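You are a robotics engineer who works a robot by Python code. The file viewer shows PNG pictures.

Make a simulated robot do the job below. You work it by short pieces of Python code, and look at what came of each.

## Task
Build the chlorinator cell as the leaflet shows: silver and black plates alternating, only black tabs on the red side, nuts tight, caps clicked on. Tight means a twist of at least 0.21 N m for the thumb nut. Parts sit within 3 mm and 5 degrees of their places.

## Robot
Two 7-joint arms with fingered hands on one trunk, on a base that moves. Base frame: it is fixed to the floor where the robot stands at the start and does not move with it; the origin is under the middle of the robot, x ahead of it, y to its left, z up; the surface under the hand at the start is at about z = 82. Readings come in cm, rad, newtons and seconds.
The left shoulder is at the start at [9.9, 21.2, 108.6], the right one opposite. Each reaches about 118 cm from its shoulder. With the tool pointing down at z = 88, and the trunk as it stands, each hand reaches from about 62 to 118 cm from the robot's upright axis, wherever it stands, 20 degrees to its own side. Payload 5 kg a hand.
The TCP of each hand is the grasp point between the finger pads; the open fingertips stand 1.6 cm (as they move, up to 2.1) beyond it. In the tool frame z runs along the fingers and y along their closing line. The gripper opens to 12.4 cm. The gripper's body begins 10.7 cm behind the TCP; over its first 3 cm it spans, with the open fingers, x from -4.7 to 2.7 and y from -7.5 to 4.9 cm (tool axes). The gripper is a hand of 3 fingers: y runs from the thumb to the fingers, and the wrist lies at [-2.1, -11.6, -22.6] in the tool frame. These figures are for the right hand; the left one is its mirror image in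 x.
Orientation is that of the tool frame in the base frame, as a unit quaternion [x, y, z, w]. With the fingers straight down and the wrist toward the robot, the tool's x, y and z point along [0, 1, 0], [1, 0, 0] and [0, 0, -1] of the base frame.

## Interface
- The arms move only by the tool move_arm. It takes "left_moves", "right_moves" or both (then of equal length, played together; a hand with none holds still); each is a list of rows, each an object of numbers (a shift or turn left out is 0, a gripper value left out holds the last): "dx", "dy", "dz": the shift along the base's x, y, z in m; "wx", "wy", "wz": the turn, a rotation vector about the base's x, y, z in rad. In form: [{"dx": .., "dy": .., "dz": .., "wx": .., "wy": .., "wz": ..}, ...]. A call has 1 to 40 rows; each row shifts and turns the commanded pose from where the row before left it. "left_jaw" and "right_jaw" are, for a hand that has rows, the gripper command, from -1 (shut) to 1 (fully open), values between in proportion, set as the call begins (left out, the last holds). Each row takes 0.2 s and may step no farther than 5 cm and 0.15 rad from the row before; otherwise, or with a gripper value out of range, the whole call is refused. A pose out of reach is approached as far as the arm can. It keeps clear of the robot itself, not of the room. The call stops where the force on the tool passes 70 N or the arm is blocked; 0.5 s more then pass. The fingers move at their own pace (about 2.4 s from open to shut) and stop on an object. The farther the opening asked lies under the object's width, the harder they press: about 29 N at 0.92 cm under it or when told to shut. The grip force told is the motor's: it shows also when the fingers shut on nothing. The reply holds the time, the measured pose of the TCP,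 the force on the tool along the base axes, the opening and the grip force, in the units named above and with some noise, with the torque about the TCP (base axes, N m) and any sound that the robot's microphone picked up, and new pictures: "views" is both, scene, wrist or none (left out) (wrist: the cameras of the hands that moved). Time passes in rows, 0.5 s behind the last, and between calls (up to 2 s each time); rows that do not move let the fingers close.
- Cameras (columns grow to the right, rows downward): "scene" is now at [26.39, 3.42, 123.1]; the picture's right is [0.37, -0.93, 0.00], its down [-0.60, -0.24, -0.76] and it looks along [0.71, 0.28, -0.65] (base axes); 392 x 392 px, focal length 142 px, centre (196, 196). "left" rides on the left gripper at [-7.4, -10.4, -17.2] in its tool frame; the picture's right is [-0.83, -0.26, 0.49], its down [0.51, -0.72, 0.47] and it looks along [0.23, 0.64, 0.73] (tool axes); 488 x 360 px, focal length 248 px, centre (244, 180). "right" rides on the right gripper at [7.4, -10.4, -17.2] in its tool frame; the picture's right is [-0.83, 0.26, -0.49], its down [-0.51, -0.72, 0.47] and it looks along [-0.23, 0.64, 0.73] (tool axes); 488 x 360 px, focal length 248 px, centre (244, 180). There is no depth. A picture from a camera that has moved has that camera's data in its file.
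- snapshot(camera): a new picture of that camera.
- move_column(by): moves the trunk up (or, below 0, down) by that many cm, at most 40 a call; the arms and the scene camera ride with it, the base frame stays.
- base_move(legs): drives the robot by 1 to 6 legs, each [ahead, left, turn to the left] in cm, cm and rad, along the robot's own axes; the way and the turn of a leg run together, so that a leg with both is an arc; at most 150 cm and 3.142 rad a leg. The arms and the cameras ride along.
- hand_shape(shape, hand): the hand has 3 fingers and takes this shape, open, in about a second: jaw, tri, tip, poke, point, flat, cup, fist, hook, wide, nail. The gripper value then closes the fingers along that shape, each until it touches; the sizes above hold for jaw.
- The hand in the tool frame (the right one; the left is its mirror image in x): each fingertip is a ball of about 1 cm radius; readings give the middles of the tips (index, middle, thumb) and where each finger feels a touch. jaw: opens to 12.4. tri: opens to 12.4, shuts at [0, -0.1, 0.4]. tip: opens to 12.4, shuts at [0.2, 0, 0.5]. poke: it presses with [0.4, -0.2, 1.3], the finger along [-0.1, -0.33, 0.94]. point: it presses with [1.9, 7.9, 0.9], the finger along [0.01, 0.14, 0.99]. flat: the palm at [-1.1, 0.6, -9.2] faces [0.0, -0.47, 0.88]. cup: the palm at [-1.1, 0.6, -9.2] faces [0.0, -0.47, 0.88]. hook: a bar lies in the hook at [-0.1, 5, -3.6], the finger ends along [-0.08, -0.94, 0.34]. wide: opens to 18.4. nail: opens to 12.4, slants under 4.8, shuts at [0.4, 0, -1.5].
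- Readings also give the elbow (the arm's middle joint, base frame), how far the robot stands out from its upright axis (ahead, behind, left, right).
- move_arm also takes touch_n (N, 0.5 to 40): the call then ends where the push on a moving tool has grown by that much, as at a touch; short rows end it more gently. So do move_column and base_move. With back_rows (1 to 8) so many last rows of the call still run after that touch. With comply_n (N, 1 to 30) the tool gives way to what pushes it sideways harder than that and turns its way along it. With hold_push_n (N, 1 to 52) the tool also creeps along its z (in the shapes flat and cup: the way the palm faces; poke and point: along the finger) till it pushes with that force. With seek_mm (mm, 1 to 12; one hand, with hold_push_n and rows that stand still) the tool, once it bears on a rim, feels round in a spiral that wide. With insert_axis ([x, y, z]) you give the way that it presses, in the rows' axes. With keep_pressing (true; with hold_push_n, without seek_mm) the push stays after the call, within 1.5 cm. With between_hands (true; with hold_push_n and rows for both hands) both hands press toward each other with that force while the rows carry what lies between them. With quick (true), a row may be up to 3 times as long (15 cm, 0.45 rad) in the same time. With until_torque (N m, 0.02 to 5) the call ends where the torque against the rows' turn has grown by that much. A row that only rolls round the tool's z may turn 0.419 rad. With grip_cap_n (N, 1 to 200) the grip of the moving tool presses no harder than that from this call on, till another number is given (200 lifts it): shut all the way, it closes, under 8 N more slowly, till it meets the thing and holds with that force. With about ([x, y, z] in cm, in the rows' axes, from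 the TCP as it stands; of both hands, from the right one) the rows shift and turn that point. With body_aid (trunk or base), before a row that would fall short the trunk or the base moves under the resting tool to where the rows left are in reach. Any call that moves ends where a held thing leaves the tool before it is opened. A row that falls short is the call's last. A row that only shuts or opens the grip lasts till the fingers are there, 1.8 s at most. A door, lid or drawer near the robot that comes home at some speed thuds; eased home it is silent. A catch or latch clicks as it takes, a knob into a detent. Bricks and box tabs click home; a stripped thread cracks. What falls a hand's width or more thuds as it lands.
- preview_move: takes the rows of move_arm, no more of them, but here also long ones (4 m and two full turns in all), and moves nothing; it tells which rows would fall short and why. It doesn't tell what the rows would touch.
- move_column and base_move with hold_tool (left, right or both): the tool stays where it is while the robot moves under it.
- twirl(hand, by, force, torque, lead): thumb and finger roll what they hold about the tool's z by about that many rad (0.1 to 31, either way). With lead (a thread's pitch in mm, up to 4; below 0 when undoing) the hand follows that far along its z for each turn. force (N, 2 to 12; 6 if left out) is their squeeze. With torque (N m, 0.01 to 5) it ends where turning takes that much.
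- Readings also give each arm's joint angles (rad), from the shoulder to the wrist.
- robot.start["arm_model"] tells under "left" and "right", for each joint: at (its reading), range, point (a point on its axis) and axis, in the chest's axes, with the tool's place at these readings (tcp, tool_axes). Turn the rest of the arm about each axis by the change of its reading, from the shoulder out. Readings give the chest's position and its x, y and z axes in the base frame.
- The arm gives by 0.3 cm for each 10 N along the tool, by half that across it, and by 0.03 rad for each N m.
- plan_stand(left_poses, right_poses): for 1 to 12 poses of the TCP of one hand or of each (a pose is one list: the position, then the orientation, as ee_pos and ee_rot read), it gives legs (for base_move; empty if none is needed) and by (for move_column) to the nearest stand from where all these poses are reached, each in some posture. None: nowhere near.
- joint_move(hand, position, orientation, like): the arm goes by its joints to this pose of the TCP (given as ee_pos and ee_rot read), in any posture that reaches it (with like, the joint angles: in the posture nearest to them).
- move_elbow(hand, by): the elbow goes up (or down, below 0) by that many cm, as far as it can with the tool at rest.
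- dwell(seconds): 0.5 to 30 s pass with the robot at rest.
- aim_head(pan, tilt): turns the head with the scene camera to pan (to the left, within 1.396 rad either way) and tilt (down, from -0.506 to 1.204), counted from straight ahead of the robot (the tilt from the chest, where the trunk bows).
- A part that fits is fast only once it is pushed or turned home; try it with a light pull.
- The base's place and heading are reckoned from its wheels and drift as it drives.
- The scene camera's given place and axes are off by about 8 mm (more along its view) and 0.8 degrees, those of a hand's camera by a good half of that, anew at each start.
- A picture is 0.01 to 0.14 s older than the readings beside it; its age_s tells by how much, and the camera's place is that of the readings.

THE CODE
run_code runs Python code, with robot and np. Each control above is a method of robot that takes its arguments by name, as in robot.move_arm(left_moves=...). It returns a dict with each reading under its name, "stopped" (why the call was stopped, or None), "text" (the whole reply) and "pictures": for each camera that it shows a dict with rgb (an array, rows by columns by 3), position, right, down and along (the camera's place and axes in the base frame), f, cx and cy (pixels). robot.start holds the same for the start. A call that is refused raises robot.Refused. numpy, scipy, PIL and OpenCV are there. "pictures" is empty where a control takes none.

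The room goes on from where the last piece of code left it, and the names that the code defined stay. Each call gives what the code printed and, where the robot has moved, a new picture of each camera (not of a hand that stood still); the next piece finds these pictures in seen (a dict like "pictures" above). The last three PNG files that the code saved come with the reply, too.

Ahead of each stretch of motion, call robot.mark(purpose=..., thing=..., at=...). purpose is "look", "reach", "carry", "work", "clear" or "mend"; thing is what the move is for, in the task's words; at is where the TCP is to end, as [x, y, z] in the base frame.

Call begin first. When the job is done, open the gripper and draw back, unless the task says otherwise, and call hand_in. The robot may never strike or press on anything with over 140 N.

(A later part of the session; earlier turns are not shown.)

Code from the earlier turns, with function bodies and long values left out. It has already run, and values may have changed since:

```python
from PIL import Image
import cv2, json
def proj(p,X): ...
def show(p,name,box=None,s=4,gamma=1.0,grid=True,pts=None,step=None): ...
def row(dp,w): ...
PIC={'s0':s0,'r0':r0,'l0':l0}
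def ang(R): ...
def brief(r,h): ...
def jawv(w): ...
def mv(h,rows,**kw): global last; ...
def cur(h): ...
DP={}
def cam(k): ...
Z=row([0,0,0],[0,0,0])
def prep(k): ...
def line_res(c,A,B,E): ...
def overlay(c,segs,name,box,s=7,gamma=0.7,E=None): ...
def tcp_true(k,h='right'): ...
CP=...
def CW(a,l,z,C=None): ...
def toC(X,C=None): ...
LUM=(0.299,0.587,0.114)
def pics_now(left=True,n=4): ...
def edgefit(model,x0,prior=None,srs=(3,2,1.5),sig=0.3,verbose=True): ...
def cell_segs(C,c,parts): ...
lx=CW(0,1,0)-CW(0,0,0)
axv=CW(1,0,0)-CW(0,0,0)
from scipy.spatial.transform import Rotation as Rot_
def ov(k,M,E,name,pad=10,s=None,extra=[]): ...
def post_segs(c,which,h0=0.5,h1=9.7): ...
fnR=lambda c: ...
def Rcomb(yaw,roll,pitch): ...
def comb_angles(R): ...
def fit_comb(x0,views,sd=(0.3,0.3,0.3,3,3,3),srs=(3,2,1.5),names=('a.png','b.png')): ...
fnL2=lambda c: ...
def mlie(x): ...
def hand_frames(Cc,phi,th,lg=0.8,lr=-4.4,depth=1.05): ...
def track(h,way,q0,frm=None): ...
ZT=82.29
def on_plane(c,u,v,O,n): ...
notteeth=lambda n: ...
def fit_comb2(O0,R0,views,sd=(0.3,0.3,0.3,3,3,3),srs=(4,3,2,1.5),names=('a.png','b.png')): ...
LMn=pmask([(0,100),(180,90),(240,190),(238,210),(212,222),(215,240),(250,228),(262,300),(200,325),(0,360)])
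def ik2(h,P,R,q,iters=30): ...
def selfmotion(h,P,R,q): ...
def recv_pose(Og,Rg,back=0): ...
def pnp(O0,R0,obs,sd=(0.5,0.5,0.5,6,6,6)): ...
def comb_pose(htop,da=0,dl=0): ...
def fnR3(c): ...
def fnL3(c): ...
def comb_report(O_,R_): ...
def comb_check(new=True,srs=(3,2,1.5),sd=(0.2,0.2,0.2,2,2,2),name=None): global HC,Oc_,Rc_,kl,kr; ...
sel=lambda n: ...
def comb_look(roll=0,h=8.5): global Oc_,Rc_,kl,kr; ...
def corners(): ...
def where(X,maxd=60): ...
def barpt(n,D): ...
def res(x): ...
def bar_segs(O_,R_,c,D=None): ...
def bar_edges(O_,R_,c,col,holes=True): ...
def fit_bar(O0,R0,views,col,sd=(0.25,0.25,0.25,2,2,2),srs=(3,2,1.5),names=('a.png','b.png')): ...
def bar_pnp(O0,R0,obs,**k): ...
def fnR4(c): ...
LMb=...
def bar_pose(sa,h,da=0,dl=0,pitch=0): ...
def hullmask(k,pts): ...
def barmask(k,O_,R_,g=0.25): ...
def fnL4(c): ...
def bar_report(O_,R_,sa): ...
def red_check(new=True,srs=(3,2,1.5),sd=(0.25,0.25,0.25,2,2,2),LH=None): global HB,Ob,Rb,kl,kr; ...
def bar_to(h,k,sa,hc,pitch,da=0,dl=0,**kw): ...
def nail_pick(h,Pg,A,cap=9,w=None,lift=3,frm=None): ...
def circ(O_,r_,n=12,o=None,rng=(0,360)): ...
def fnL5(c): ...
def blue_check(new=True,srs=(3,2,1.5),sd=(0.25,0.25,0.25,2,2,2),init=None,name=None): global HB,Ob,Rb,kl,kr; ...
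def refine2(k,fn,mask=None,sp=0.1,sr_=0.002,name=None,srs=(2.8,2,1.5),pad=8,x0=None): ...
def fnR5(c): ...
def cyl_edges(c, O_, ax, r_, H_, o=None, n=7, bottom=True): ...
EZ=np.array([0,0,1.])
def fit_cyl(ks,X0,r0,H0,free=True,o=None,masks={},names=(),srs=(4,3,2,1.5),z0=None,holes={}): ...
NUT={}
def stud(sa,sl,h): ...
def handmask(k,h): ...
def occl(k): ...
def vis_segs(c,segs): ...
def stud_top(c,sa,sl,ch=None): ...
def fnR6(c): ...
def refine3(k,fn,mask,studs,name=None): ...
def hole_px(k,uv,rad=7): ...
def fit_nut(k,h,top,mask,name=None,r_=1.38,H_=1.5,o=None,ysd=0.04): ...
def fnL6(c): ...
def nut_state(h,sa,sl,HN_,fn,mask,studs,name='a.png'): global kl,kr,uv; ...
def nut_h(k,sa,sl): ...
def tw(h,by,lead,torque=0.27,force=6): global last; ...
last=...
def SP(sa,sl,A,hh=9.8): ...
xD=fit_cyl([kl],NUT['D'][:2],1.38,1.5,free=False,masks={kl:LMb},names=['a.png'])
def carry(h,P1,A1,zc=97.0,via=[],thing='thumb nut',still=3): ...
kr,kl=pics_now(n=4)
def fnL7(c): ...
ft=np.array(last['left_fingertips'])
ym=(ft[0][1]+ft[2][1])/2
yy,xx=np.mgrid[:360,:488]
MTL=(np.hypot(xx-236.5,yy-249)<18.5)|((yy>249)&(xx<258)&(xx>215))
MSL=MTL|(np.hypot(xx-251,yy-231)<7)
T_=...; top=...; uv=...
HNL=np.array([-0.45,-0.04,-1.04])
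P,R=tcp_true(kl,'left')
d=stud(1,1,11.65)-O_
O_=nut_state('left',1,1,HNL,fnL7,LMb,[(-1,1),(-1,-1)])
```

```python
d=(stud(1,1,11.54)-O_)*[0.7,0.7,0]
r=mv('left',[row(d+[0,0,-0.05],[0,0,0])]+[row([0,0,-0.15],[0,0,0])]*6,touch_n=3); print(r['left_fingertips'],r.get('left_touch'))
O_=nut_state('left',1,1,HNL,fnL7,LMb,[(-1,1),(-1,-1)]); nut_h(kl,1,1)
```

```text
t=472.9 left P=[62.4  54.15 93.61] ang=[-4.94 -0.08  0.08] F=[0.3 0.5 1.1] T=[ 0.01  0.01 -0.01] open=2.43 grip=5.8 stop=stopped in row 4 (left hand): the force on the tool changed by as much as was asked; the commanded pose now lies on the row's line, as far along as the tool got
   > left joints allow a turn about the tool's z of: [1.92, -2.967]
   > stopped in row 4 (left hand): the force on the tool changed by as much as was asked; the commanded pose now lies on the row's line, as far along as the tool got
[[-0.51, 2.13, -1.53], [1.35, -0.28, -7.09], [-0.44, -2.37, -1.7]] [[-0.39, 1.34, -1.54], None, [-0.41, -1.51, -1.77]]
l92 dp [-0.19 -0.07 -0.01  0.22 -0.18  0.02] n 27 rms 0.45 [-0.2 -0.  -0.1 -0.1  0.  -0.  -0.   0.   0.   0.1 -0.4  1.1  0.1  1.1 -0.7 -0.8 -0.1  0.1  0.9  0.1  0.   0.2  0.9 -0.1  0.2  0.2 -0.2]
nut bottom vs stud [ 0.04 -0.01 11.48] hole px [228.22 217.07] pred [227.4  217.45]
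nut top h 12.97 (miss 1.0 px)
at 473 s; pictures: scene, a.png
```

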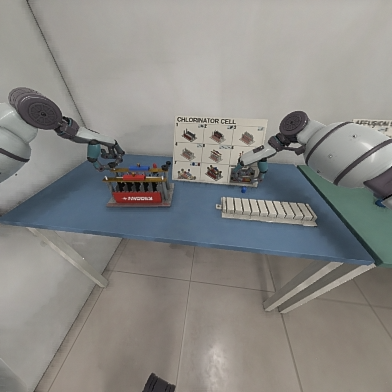

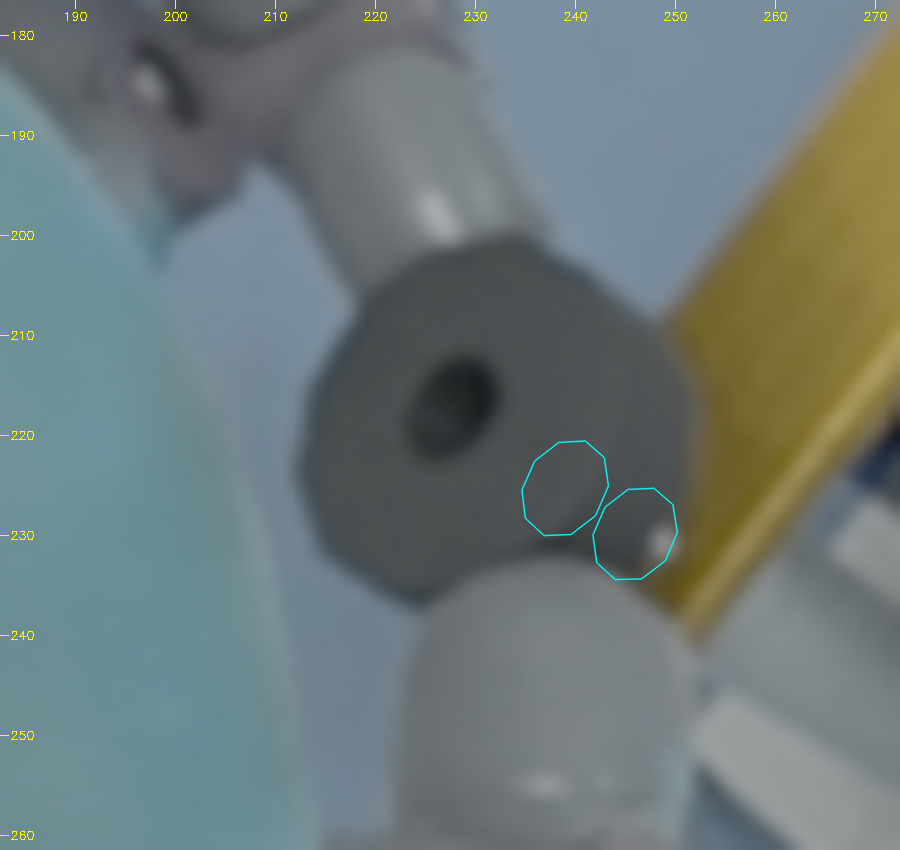

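```python
def fit_nut2(k,sa,sl,hb,mask,name=None,uv_=None,r_=1.41,H_=1.45,tsd=0.03):
    c=prep(k)
    def pose_(x): ax=Rot_.from_rotvec([x[2],x[3],0]).as_matrix()@EZ; return stud(sa,sl,hb)+x[0]*axv+x[1]*lx,ax
    m_=lambda x:[(c,A,B,dict(oo,mask=mask)) for A,B,oo in cyl_edges(c,*pose_(x),x[4],x[5],None,n=10)]
    def pri(x):
        z=[x[2]/tsd,x[3]/tsd,(x[4]-r_)/0.03,(x[5]-H_)/0.08]; O_,ax=pose_(x)
        return np.r_[z,(proj(c,O_+ax*x[5])-uv_)/0.15] if uv_ is not None else np.array(z)
    x,E=edgefit(m_,[0.1,0,0,0,r_,H_],pri,srs=(3,2,1.5),verbose=False); O_,ax=pose_(x)
    print(k,'off a,l',x[:2],'tilt a,l',np.degrees([ax@axv,ax@lx]),'r,H',x[4:],'top px',proj(c,O_+ax*x[5]),'bot px',proj(c,O_),'stud px',proj(c,stud(sa,sl,11.3)))
    if name: ov(k,m_(x),E,name,pad=14,s=12,extra=[(A,B,(0,255,255)) for A,B,o in circ(stud(sa,sl,11.3),0.4,12)]+[(A,B,(255,255,0)) for A,B,o in circ(O_+ax*x[5],0.42,12)])
    return O_,ax
MSL2=MTL|(np.hypot(xx-249.5,yy-231)<4)
O2,ax=fit_nut2(kl,1,1,11.3,MSL2,'a.png',tsd=0.005); O3,ax=fit_nut2(kl,1,1,11.3,MSL2,'b.png',tsd=0.03)
P,R=tcp_true(kl,'left'); print(R.T@(O2-P),R.T@(O3-P))
x=fit_cyl(['l88'],xD[:2],1.41,1.45,free=True,masks={'l88':LMb})
show(PIC[kl],'c.png',(205,195,265,245),s=14,gamma=0.45)
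```

```text
l92 off a,l [0.43 0.02] tilt a,l [0.07 0.18] r,H [1.5  1.19] top px [227.71 217.45] bot px [235.68 222.63] stud px [238.92 225.24]
l92 off a,l [0.41 0.  ] tilt a,l [1.5  1.23] r,H [1.5  1.22] top px [227.38 217.35] bot px [235.95 222.63] stud px [238.92 225.24]
[-0.24  0.29 -0.86] [-0.27  0.28 -0.86]
['l88'] [85.41 70.75  1.49  1.18] rms 0.15 n 90
at 473 s; pictures: a.png, b.png, c.png
```

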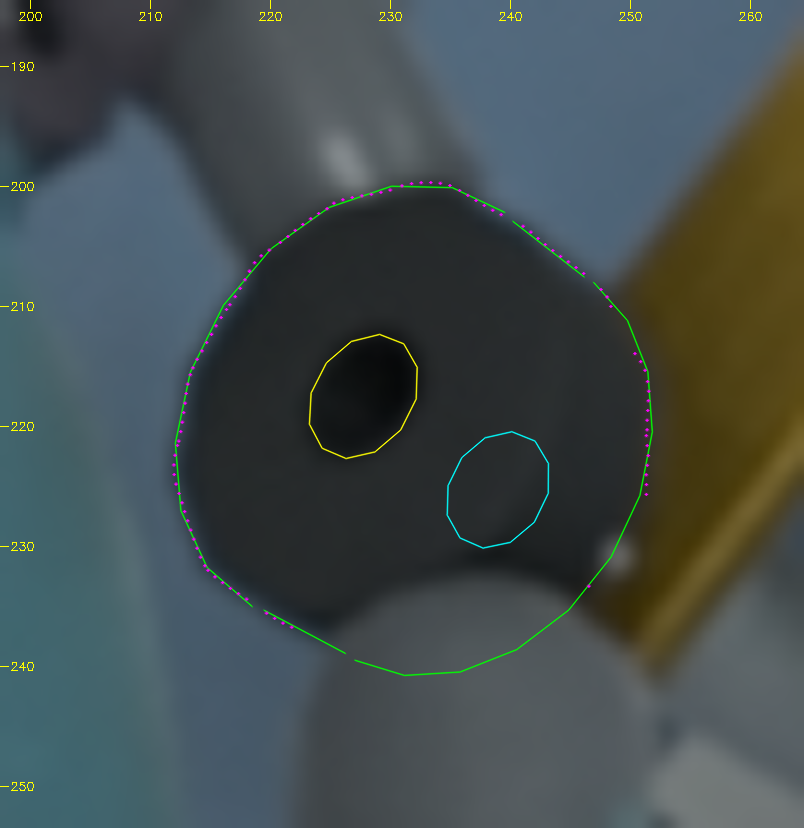

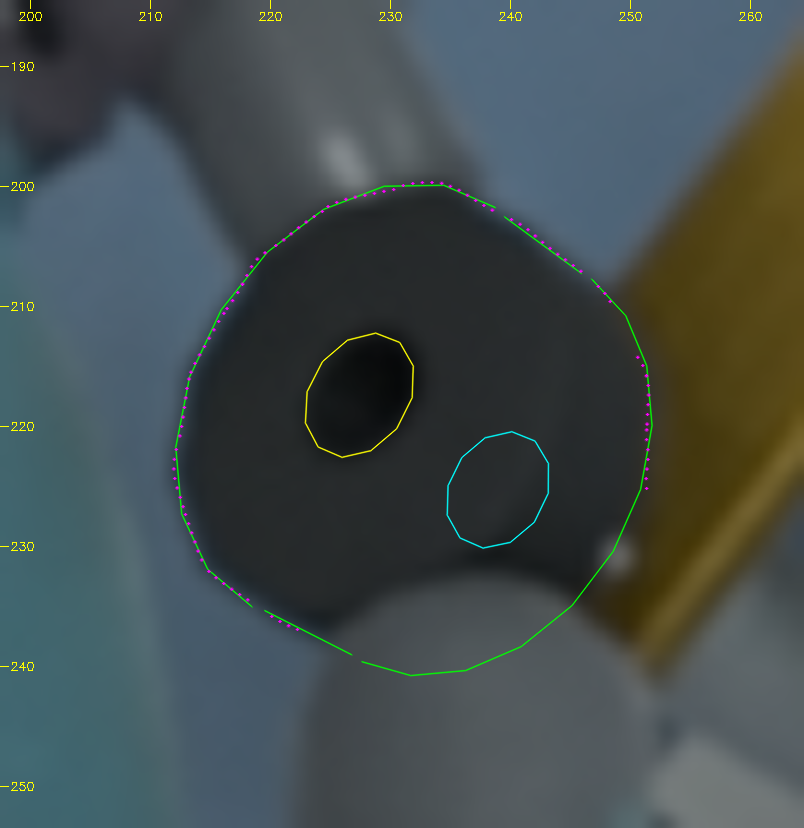

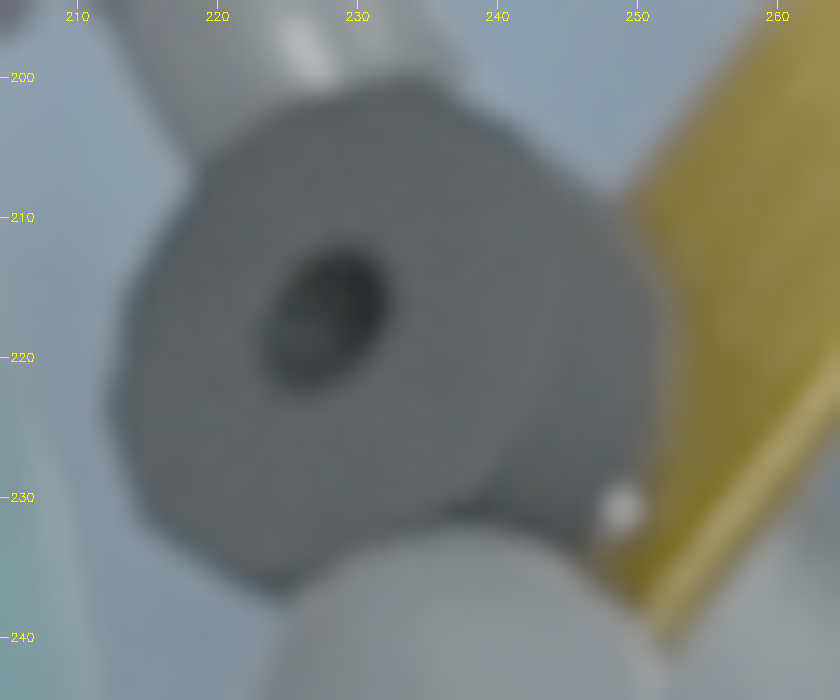

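```python
def mosaic(items,name,s=10,gamma=0.55,w=22,cols=4):
    ims=[]
    for k,X in items:
        c=cam(k); q=proj(c,np.array(X,float)).astype(int); img=np.pad(np.asarray(PIC[k]['rgb'],float),((w,w),(w,w),(0,0)))[q[1]:q[1]+2*w,q[0]:q[0]+2*w]
        im=cv2.resize((255*(np.clip(img,0,255)/255)**gamma).astype(np.float32),None,fx=s,fy=s,interpolation=cv2.INTER_CUBIC).clip(0,255).astype(np.uint8).copy()
        d=np.array(X)-c['position']; cv2.putText(im,f"{k} el{np.degrees(np.arcsin(-d[2]/np.linalg.norm(d))):.0f} d{np.linalg.norm(d):.0f}",(4,16),0,0.55,(255,255,0),1); ims.append(im)
    while len(ims)%cols: ims.append(np.zeros_like(ims[0]))
    Image.fromarray(np.vstack([np.hstack(ims[i:i+cols]) for i in range(0,len(ims),cols)])).save(name)
XB=np.r_[NUT['B'][:2],ZT+0.7]; XC=np.r_[NUT['C'][:2],ZT+0.7]; XA=stud(1,-1,11)
mosaic([('l88',XC),('l87',XB),('l87',XC),('r96',XB),('r97',XB),('l92',XB),('l92',XA),('l87',XA)],'a.png',s=6,w=24)
where(XB,40); where(np.r_[NUT['A'][:2],ZT+0.7],30)
```

```text
Traceback (most recent call last):
  File "code176", line 11, in <module>
    where(XB,40); where(np.r_[NUT['A'][:2],ZT+0.7],30)
    ~~~~~^^^^^^^
  File "code130", line 4, in where
    c_=cam(k); X=np.array(X,float); q=proj(c_,X); d=np.linalg.norm(c_['position']-X)
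  File "code15", line 19, in cam
    def cam(k): return fix(PIC[k],CAMOF(k),DP.get(k))
                                  ~~~~~^^^
  File "code15", line 12, in <lambda>
    CAMOF=lambda k:{'r':'right','l':'left','s':'scene'}[k[0]]
                   ~~~~~~~~~~~~~~~~~~~~~~~~~~~~~~~~~~~~^^^^^^
KeyError: 'c'
at 473 s; pictures: a.png
```

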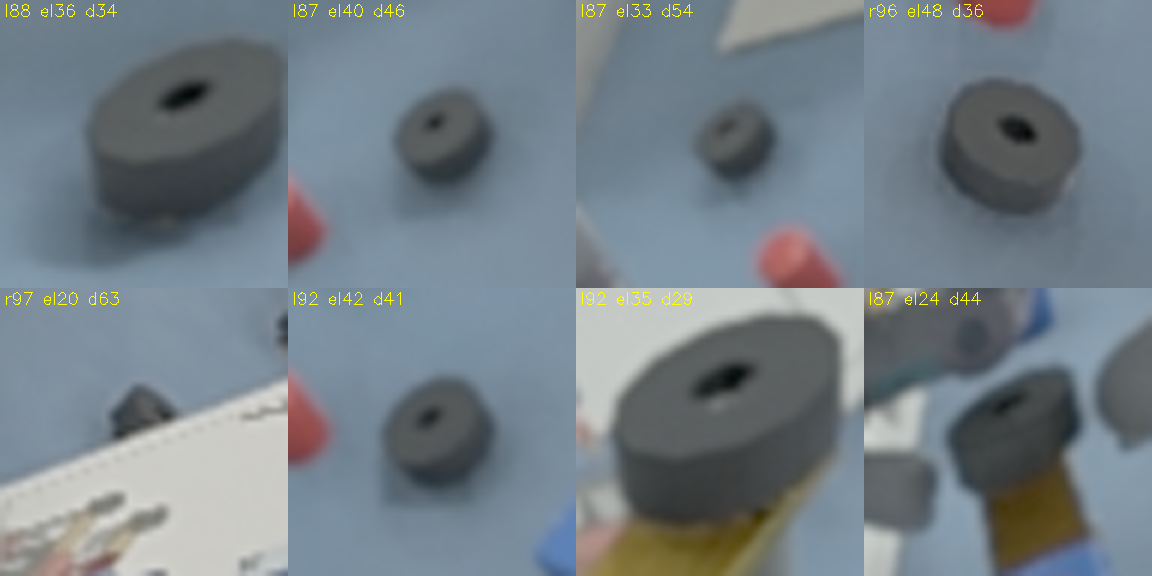

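```python
for i,k_ in enumerate(['chk0','chk1','chk2']): PIC[f'r_chk{i}']=PIC.pop(k_)
def fit_disc(ks,X0,h0,masks={},names=(),freexy=False,r_=1.47,H_=1.17,rs=0.2):
    def m_(x): return [(c,A,B,dict(oo,mask=masks.get(k))) for k,c in [(k,prep(k)) for k in ks] for A,B,oo in cyl_edges(c,np.r_[x[:2],x[2]-x[4]],EZ,x[3],x[4],None,n=10)]
    x,E=edgefit(m_,[*X0[:2],h0,r_,H_],lambda x:np.r_[(x[:2]-X0[:2])/(1 if freexy else 0.02),(x[3:]-[r_,H_])/rs],srs=(3,2,1.5),verbose=False); M=m_(x)
    rs_=np.concatenate([line_res(*s_[:3],e) for s_,e in zip(M,E) if len(e)]); print(ks,'xy',x[:2],'top z',round(x[2],2),'h %.2f'%(x[2]-CP['z0']),'above table %.2f'%(x[2]-ZT),'r,H',x[3:],'rms %.2f n %d'%(np.sqrt((rs_**2).mean()),len(rs_)))
    for k,nm in zip(ks,names): ov(k,M,E,nm,pad=8,s=14)
    return x
for k_ in ('l90','l91','l92'): fit_disc([k_],stud(1,-1,11),CP['z0']+11.7,names=['a.png'])
fit_disc(['l92','r96','l87','l90'],NUT['B'],ZT+1.65,freexy=True,names=['b.png'])
fit_disc(['l88','l89'],xD,ZT+1.65,freexy=True,masks={'l88':LMb,'l89':MTL},names=['c.png'])
for k_ in ['r91','r92','r93','r94','r95']:
    try:
        P,R=tcp_true(k_); print(k_,toC(P),hole_px(k_,[264,221]))
    except Exception as e: print(k_,e)
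```

```text
['l90'] xy [70.39 34.06] top z 95.01 h 11.83 above table 12.72 r,H [1.44 1.14] rms 0.27 n 127
['l91'] xy [70.39 34.05] top z 95.06 h 11.88 above table 12.77 r,H [1.43 1.14] rms 0.22 n 134
['l92'] xy [70.39 34.06] top z 95.03 h 11.85 above table 12.74 r,H [1.44 1.13] rms 0.20 n 136
['l92', 'r96', 'l87', 'l90'] xy [81.27 48.54] top z 84.1 h 0.92 above table 1.81 r,H [1.42 1.15] rms 0.35 n 286
['l88', 'l89'] xy [84.72 70.49] top z 84.58 h 1.40 above table 2.29 r,H [1.39 1.14] rms 0.44 n 134
r91 [  3.59 -10.57  11.51] [265.06 219.74]
r92 [  3.89 -10.52  10.62] [265.23 219.65]
r93 [  3.77 -10.72   9.87] [265.07 219.66]
r94 [  3.83 -10.7    9.68] [264.66 219.57]
r95 [  3.39 -10.97   9.  ] [266.5  219.36]
at 473 s; pictures: a.png, b.png, c.png
```

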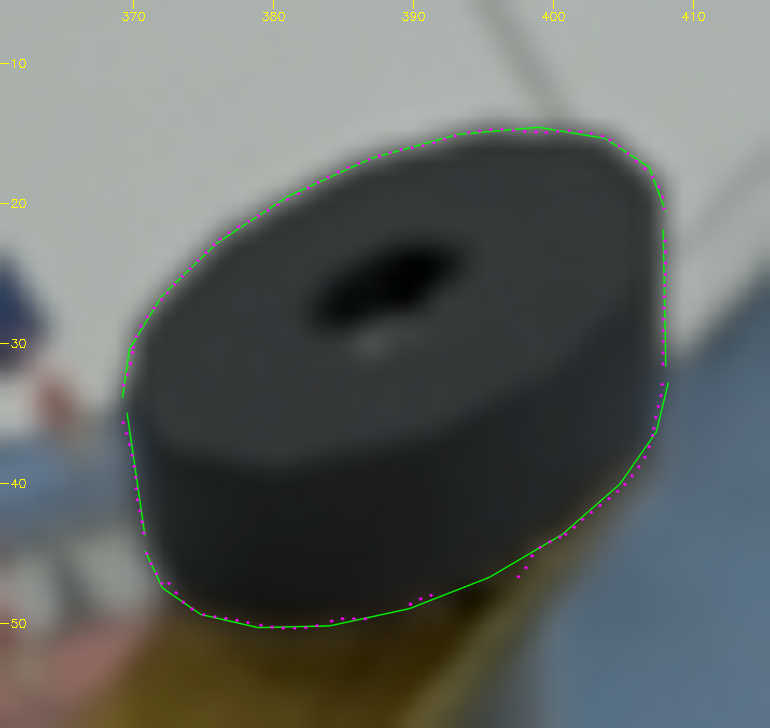

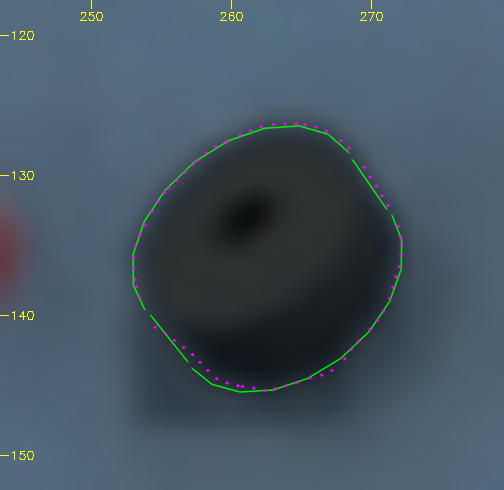

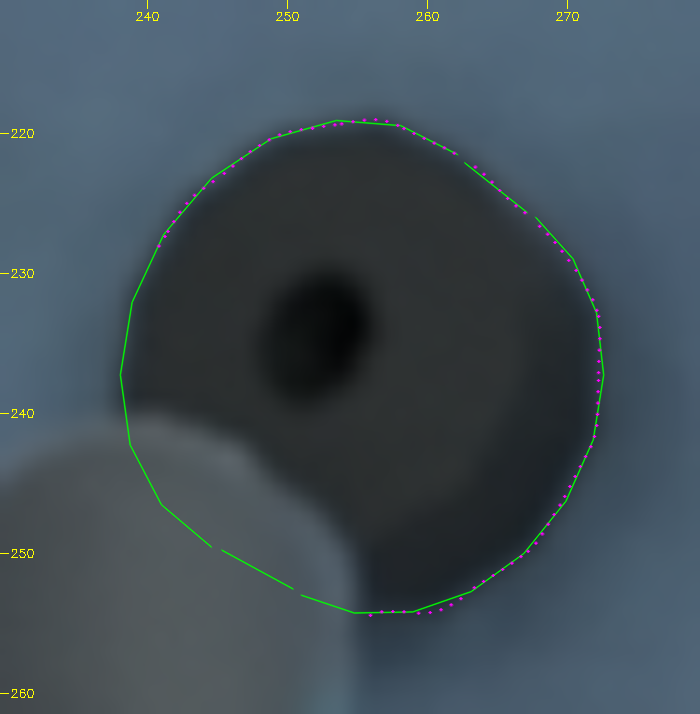

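```python
robot.mark(purpose='carry',thing='thumb nut onto the far left stud',at=list(map(float,cur('left')[0]-[0,0,0.55])))
r=mv('left',[Z]*3,hold_push_n=4,seek_mm=2,grip_cap_n=12); print(r['left_fingertips'],r.get('left_touch'))
HNL=np.array([-0.5,-0.1,-1.1])
O_=nut_state('left',1,1,HNL,fnL7,LMb,[(-1,1),(-1,-1)]); nut_h(kl,1,1)
x=fit_disc([kl],stud(1,1,11),CP['z0']+12.5,masks={kl:MSL2},names=['b.png'],r_=1.44,H_=1.14)
```

```text
t=480.7 left P=[62.68 54.36 92.92] ang=[-4.94 -0.08  0.08] F=[ 1.3 -1.   1.9] T=[-0.04  0.02 -0.03] open=2.33 grip=12.3 stop=stopped in row 3 (left hand): it sank and bears again, or is held from two sides; the commanded pose is now the measured one
   > left joints allow a turn about the tool's z of: [2.094, -2.967]
   > the left tool went since the first touch: [0.11, 0.06, -0.65]
   > stopped in row 3 (left hand): it sank and bears again, or is held from two sides; the commanded pose is now the measured one
[[-0.54, 2.06, -1.53], [1.35, -0.28, -7.09], [-0.42, -2.25, -1.6]] [[-0.55, 1.3, -1.59], None, [-0.42, -1.51, -1.58]]
l93 dp [-0.15  0.01 -0.02  0.23 -0.21 -0.02] n 25 rms 0.53 [-0.1 -0.1 -0.1 -0.  -0.   0.   0.   0.   0.1  0.2 -0.3  1.2  0.   1.1 -0.7 -1.   1.   0.9  0.1 -0.   0.3  0.9 -0.2  0.2 -0.2]
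nut bottom vs stud [ 0.12 -0.03 10.83] hole px [228.63 217.25] pred [227.66 217.49]
nut top h 12.38 (miss 1.3 px)
['l93'] xy [62.26 53.59] top z 95.59 h 12.41 above table 13.30 r,H [1.45 1.08] rms 0.22 n 102
at 481 s; pictures: scene, left, a.png, b.png
```

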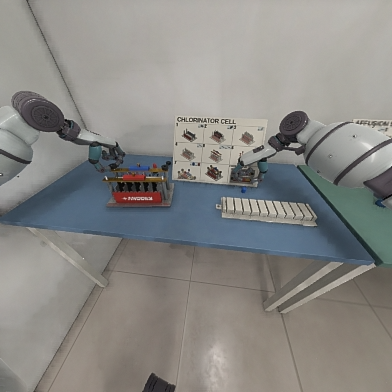

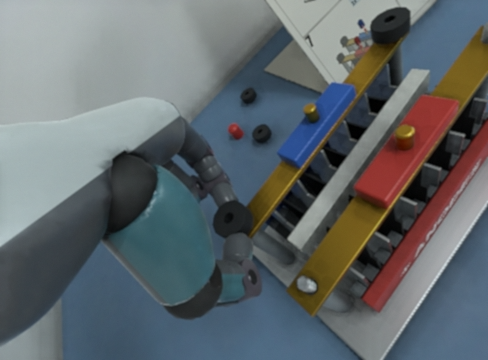

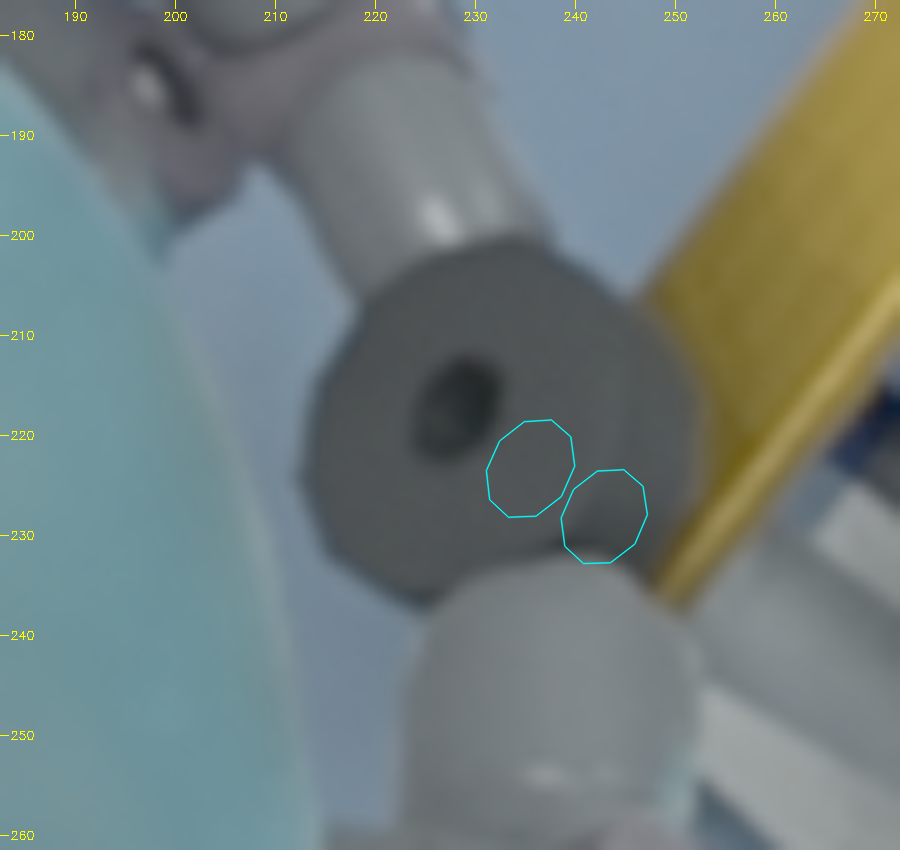

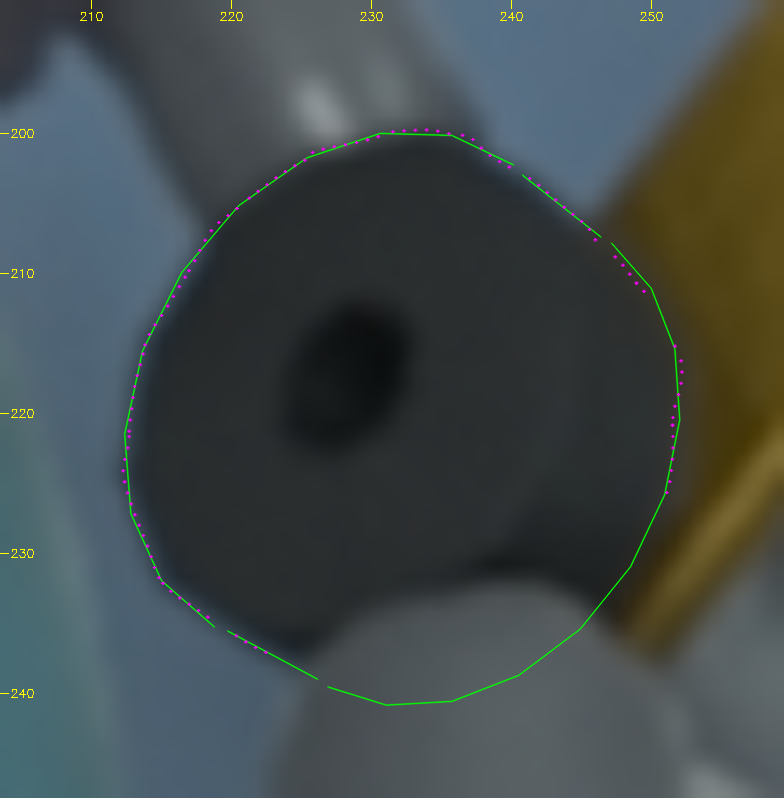

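```python
robot.mark(purpose='work',thing='thumb nut on the far left stud',at=list(map(float,cur('left')[0]-[0,0,0.5])))
r=tw('left',15.5,1.6)
O_=nut_state('left',1,1,HNL,fnL7,LMb,[(-1,1),(-1,-1)])
x=fit_disc([kl],stud(1,1,11),CP['z0']+12.0,masks={kl:MTL},names=['b.png'],r_=1.44,H_=1.14)
```

```text
t=538.1 left P=[62.63 54.41 92.5 ] ang=[-4.94 -0.08  0.08] F=[ 0.  -0.2  0.5] T=[-0.01 -0.01  0.03] open=3.17 grip=0.1 stop=None
   > fingers rolled: 15.516
   > strokes: 29
    fingers rolled: 15.516 | strokes: 29
l94 dp [-0.09 -0.04  0.04  0.24 -0.28 -0.03] n 22 rms 0.47 [-0.  -0.1 -0.1 -0.  -0.   0.  -0.   0.   0.1  0.1 -0.3  1.2  0.1  1.1 -0.7 -0.9  0.9  0.2  0.   0.1 -0.1 -0.1]
nut bottom vs stud [ 0.15 -0.02 10.41] hole px [228.27 216.57] pred [227.67 217.47]
['l94'] xy [62.26 53.59] top z 95.2 h 12.02 above table 12.91 r,H [1.44 1.14] rms 0.34 n 112
at 538 s; pictures: scene, left, a.png, b.png
```

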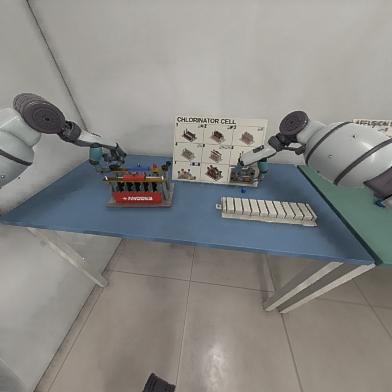

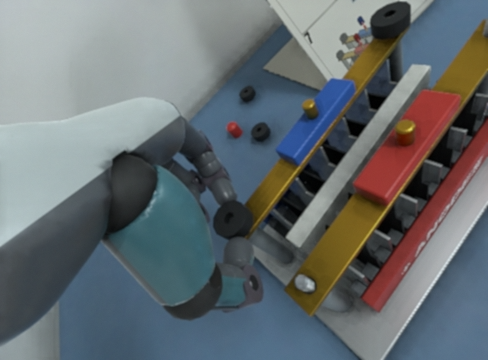

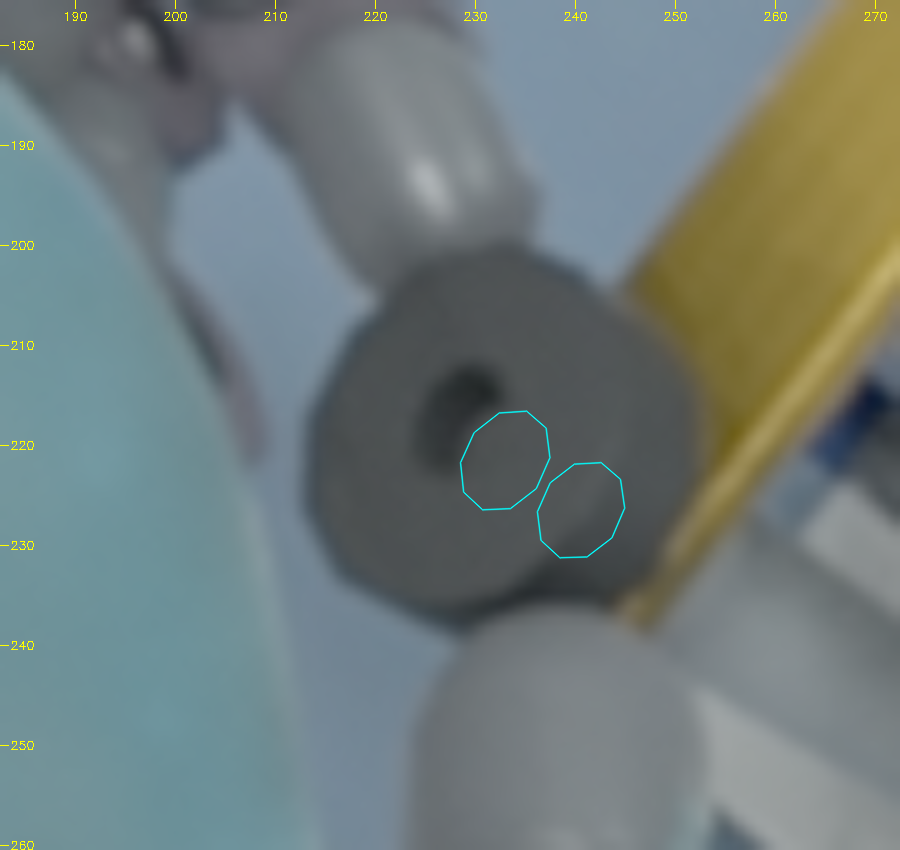

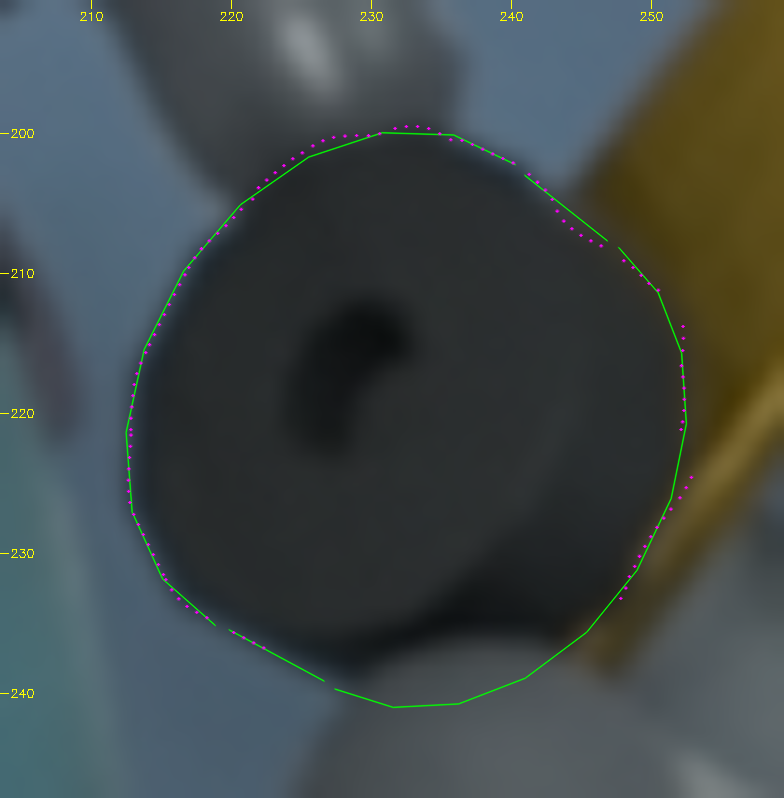

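```python
r=tw('left',11,1.5,torque=None,force=12) if False else None
r=robot.twirl(hand='left',by=11,force=12,lead=1.5); last=r; brief(r,'left'); print(r['text'].split('head pan')[1])
O_=nut_state('left',1,1,HNL,fnL7,LMb,[(-1,1),(-1,-1)])
x=fit_disc([kl],stud(1,1,11),CP['z0']+11.9,masks={kl:MTL},names=['b.png'],r_=1.44,H_=1.14)
```

```text
t=598.5 left P=[65.17 53.88 92.53] ang=[-61.4    0.05  -0.25] F=[-0.4  0.7  0.2] T=[0.   0.03 0.01] open=0.0 grip=11.8 stop=the grip shut on nothing
   > fingers rolled: 6.336
   > strokes: 13
   > stopped: the grip shut on nothing
, tilt: [0.379, 0.709]
fingers rolled: 6.336
strokes: 13
stopped: the grip shut on nothing
l95 dp [ 0.16 -0.07 -0.15 -0.05  0.1  -0.57] n 14 rms 0.34 [-0.7  0.3 -0.1  0.4 -0.1 -0.4 -0.5  0.   0.2 -0.1  0.5  0.2  0.4 -0.1]
nut bottom vs stud [ 2.25 -1.12 10.25] hole px [227.36 214.97] pred [227.78 217.42]
['l95'] xy [62.19 53.58] top z 95.03 h 11.85 above table 12.74 r,H [1.42 1.31] rms 0.44 n 125
at 602 s; pictures: scene, left, a.png, b.png
```

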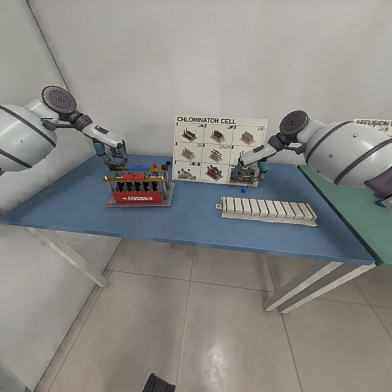

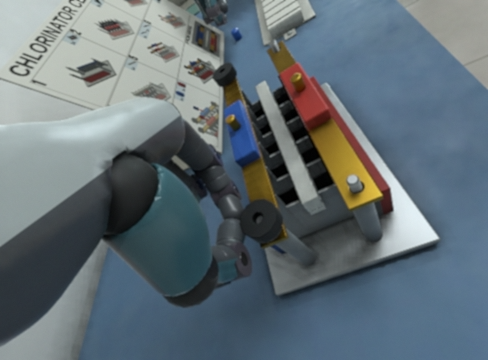

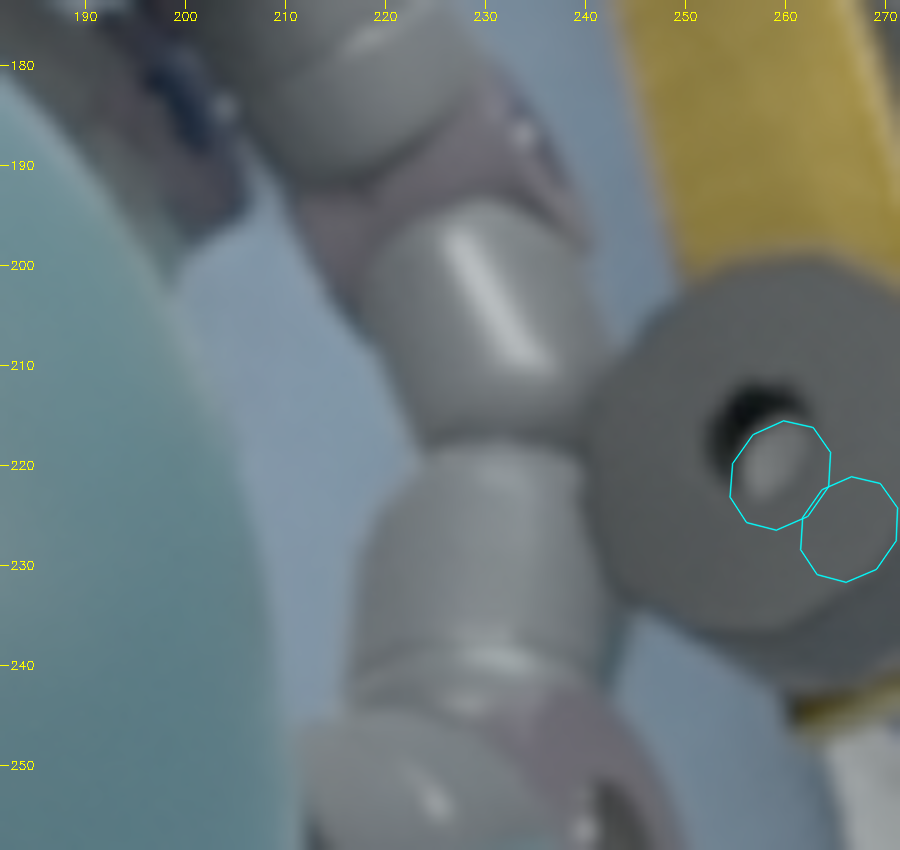

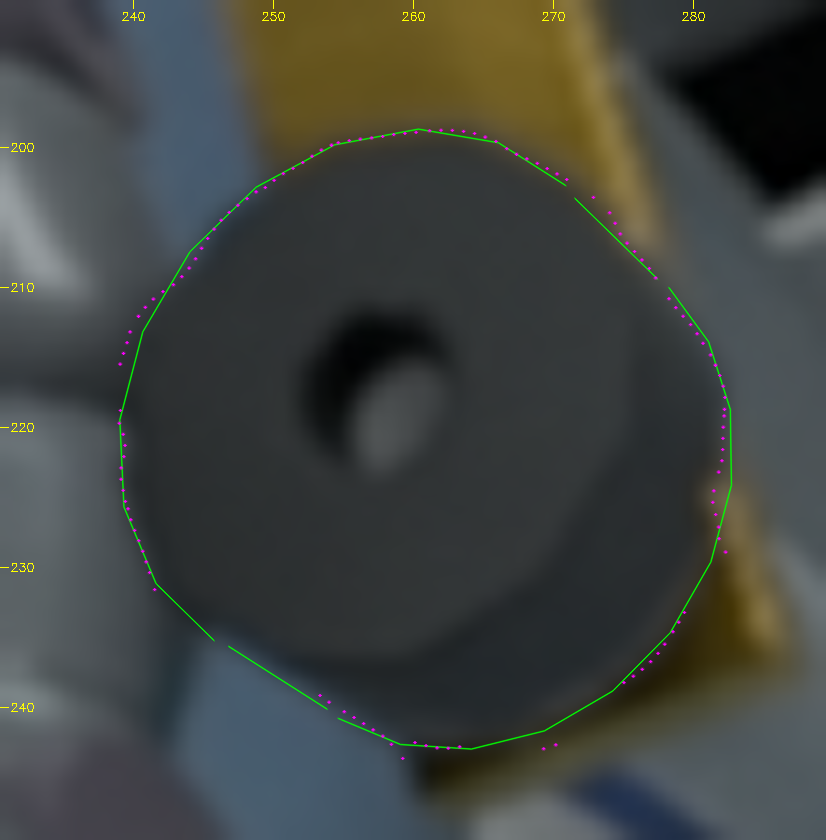

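```python
print(last['text'])
def cmp(a,b,box,name,s=6,g=0.6):
    A=np.asarray(a['rgb'],float); B=np.asarray(b['rgb'],float); x0,y0,x1,y1=box
    B=B*A[y0:y1,x0:x1].mean((0,1))/B[y0:y1,x0:x1].mean((0,1))
    D=np.clip(128+3*(B-A),0,255); im=np.vstack([255*(A[y0:y1,x0:x1]/255)**g,255*(np.clip(B[y0:y1,x0:x1],0,255)/255)**g,D[y0:y1,x0:x1]])
    Image.fromarray(cv2.resize(im.astype(np.float32),None,fx=s,fy=s,interpolation=cv2.INTER_CUBIC).clip(0,255).astype(np.uint8)).save(name)
cmp(PIC['r97'],PIC[kr],(180,0,360,95),'a.png',s=4)
def fnL8(c): return cell_segs(CP,c,['bLL','bN'])+post_segs(c,[(1,1,0.5,6),(-1,1,0.5,8)])+[(CW(8.03,8,0),CW(8.03,13,0),dict(ch=LUM))]
DP.pop(kl); c_=cam(kl); overlay(c_,[(A,B) for A,B,o in fnL8(c_)]+[(A,B,(0,255,255)) for sa in (-1,1) for sl in (-1,1) for z_ in (10.15,11.3) for A,B,o in circ(stud(sa,sl,z_),0.4,10)],'b.png',(190,20,460,310),4,0.7)
```

```text
t: 598.5
left_ee_pos: [65.17, 53.88, 92.53]
left_ee_rot: [0.969, 0.247, 0.001, 0.002]
left_contact_force: [-0.4, 0.7, 0.2]
left_mean force: [0.74, 0.92, -0.35]
left_torque: [0.0, 0.03, 0.01]
left_opening: 0.0
left_finger_force: 11.8
left_shape: nail
left_fingertips: [[-0.84, 0.5, -1.53], [1.2, -0.24, -7.1], [-0.14, -1.03, -1.74]]
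left_joint angles: [1.175, 1.276, -0.166, 1.641, 1.841, -1.56, -0.843]
left_elbow: [20.45, 66.91, 98.48]
right_ee_pos: [83.39, 1.57, 87.29]
right_ee_rot: [-0.102, 0.995, -0.001, 0.003]
right_contact_force: [0.3, 0.3, -0.3]
right_mean force: [0.09, -0.01, 0.06]
right_torque: [-0.02, -0.01, 0.03]
right_opening: 3.48
right_finger_force: 0.1
right_shape: nail
right_fingertips: [[0.41, 2.66, -1.41], [-1.35, -0.44, -5.7], [0.31, -2.81, -1.57]]
right_joint angles: [2.046, 0.426, -1.283, 1.253, 1.897, -1.374, -0.997]
right_elbow: [54.49, -37.52, 103.17]
trunk travel left (down, up): [-28.1, 28.2]
robot x, y, heading: [0.03, 0.29, -0.0]
stands out: [94.0, 29.7, 78.1, 47.0]
chest position: [8.17, -0.03, 110.03]
chest axes: [[0.8092, 0.0, -0.5875], [0.0, 1.0, -0.0001], [0.5875, 0.0001, 0.8092]]
head pan, tilt: [0.379, 0.709]
fingers rolled: 6.336
strokes: 13
stopped: the grip shut on nothing
at 602 s; pictures: a.png, b.png
```

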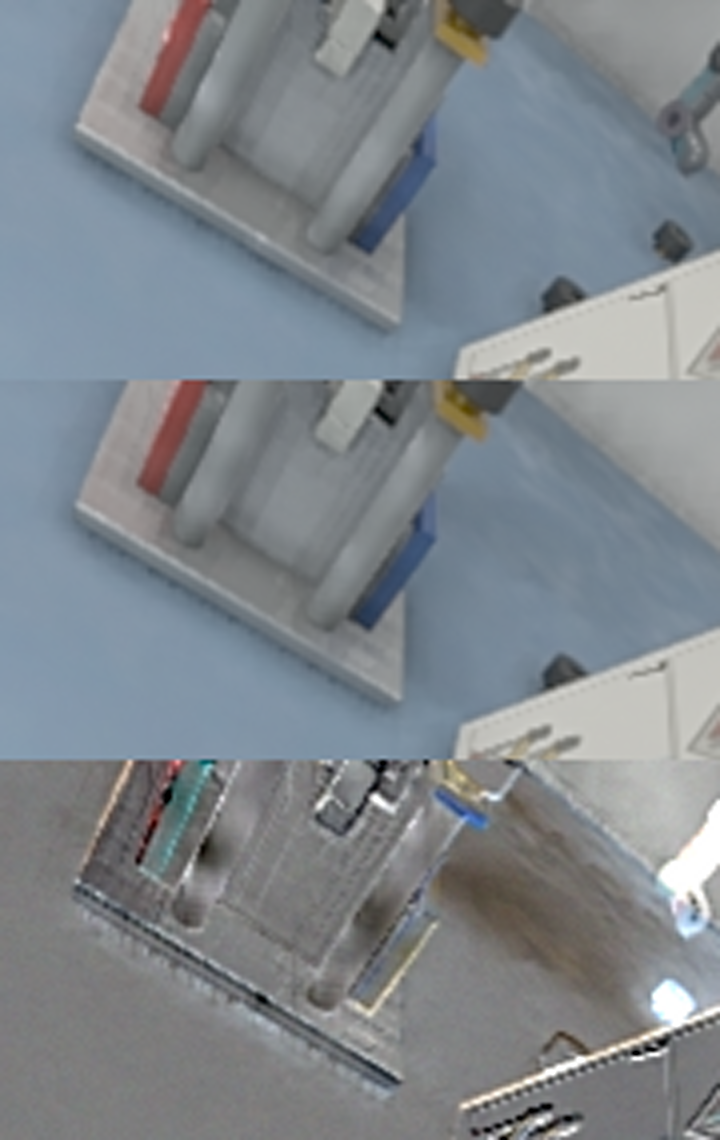

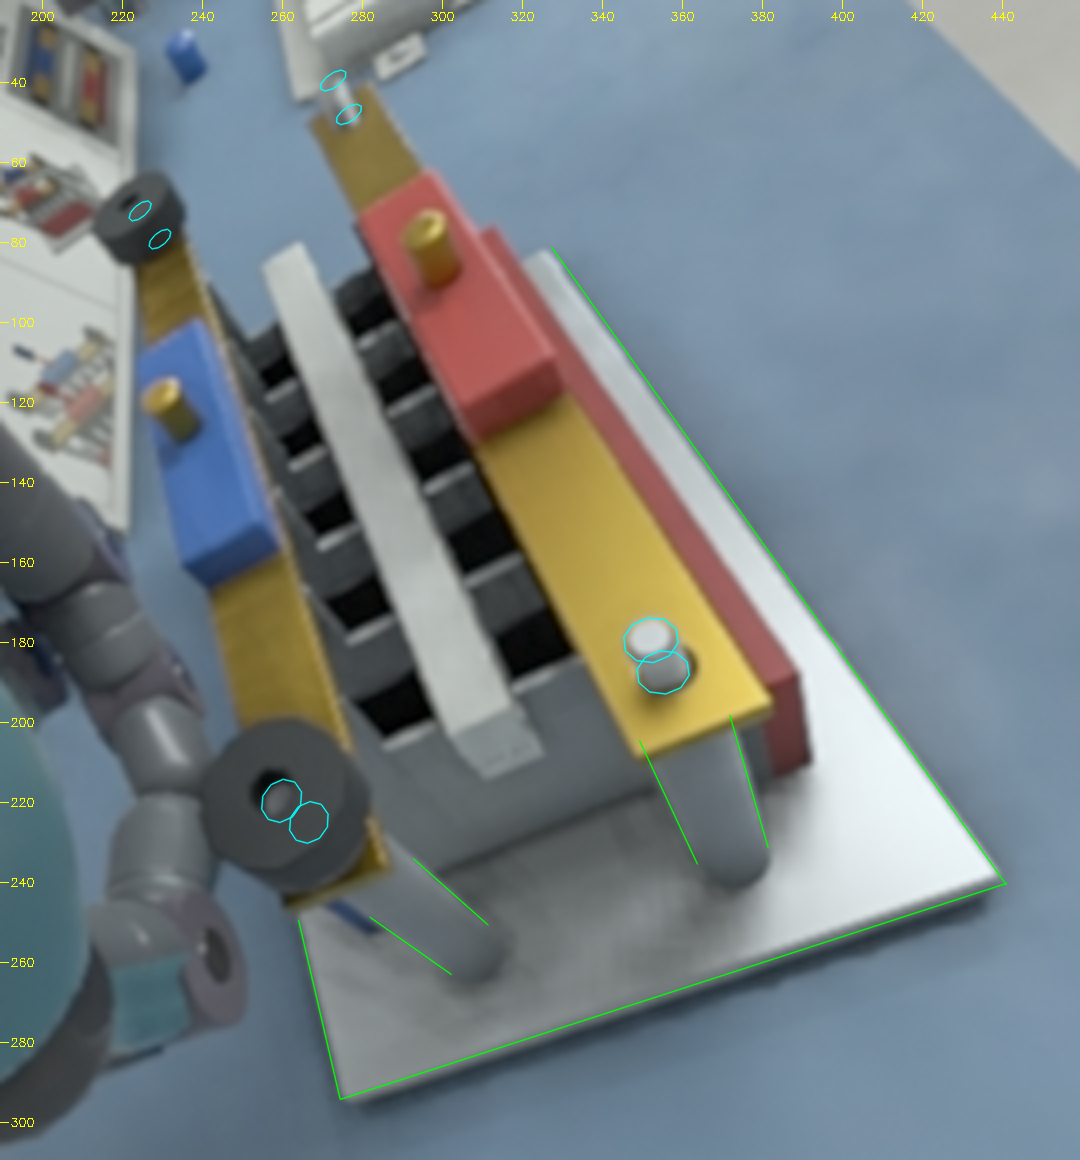

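```python
refine3(kl,fnL8,LMb,[(-1,1)])
P,R=tcp_true(kl,'left'); A=ang(R); GL=np.array([-0.42,-0.13,0])
Pt=stud(1,1,9.65)-R@GL; d=Pt-P; print(P,Pt,d,R.T@d)
robot.mark(purpose='mend',thing='thumb nut on the far left stud',at=list(map(float,Pt)))
r=mv('left',[row([0,0,d[2]/4],[0,0,0])]*4+[row(d*[1,1,0]*f,[0,0,0]) for f in (0.15,0.35,0.35,0.15)]+[Z]*2,jaw=jawv(4.0),touch_n=5); print(r['left_fingertips'],r.get('left_touch'))
kr,kl=pics_now(n=3); refine3(kl,fnL8,LMb,[(-1,1)]); P,R=tcp_true(kl,'left'); print('stud in tool',R.T@(stud(1,1,11.85)-P))
show(PIC[kl],'a.png',(180,170,290,280),s=8,gamma=0.6)
```

```text
l95 dp [ 0.04  0.13  0.11 -0.21 -0.07 -0.35] n 13 rms 0.29 [-0.3  0.2  0.1  0.5  0.5 -0.2  0.  -0.4  0.1  0.2 -0.   0.4  0.1]
[65.18 53.81 92.64] [62.66 53.72 92.83] [-2.51 -0.08  0.2 ] [-2.26 -1.11 -0.2 ]
t=606.1 left P=[62.57 53.83 92.94] ang=[-61.4    0.08  -0.14] F=[ 0.3 -0.3  0.8] T=[-0.03  0.03  0.01] open=3.97 grip=0.1 stop=None
   > left joints allow a turn about the tool's z of: [1.047, -3.665]
[[-0.42, 3.04, -1.42], [1.23, -0.41, -5.62], [-0.42, -3.08, -1.63]] None
l96 dp [ 0.04  0.22  0.09 -0.08 -0.02 -0.33] n 12 rms 0.34 [-0.6  0.3  0.   0.3  0.6 -0.1 -0.   0.1  0.1 -0.   0.7 -0.2]
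stud in tool [-0.41 -0.09 -2.16]
at 606 s; pictures: scene, left, a.png
```

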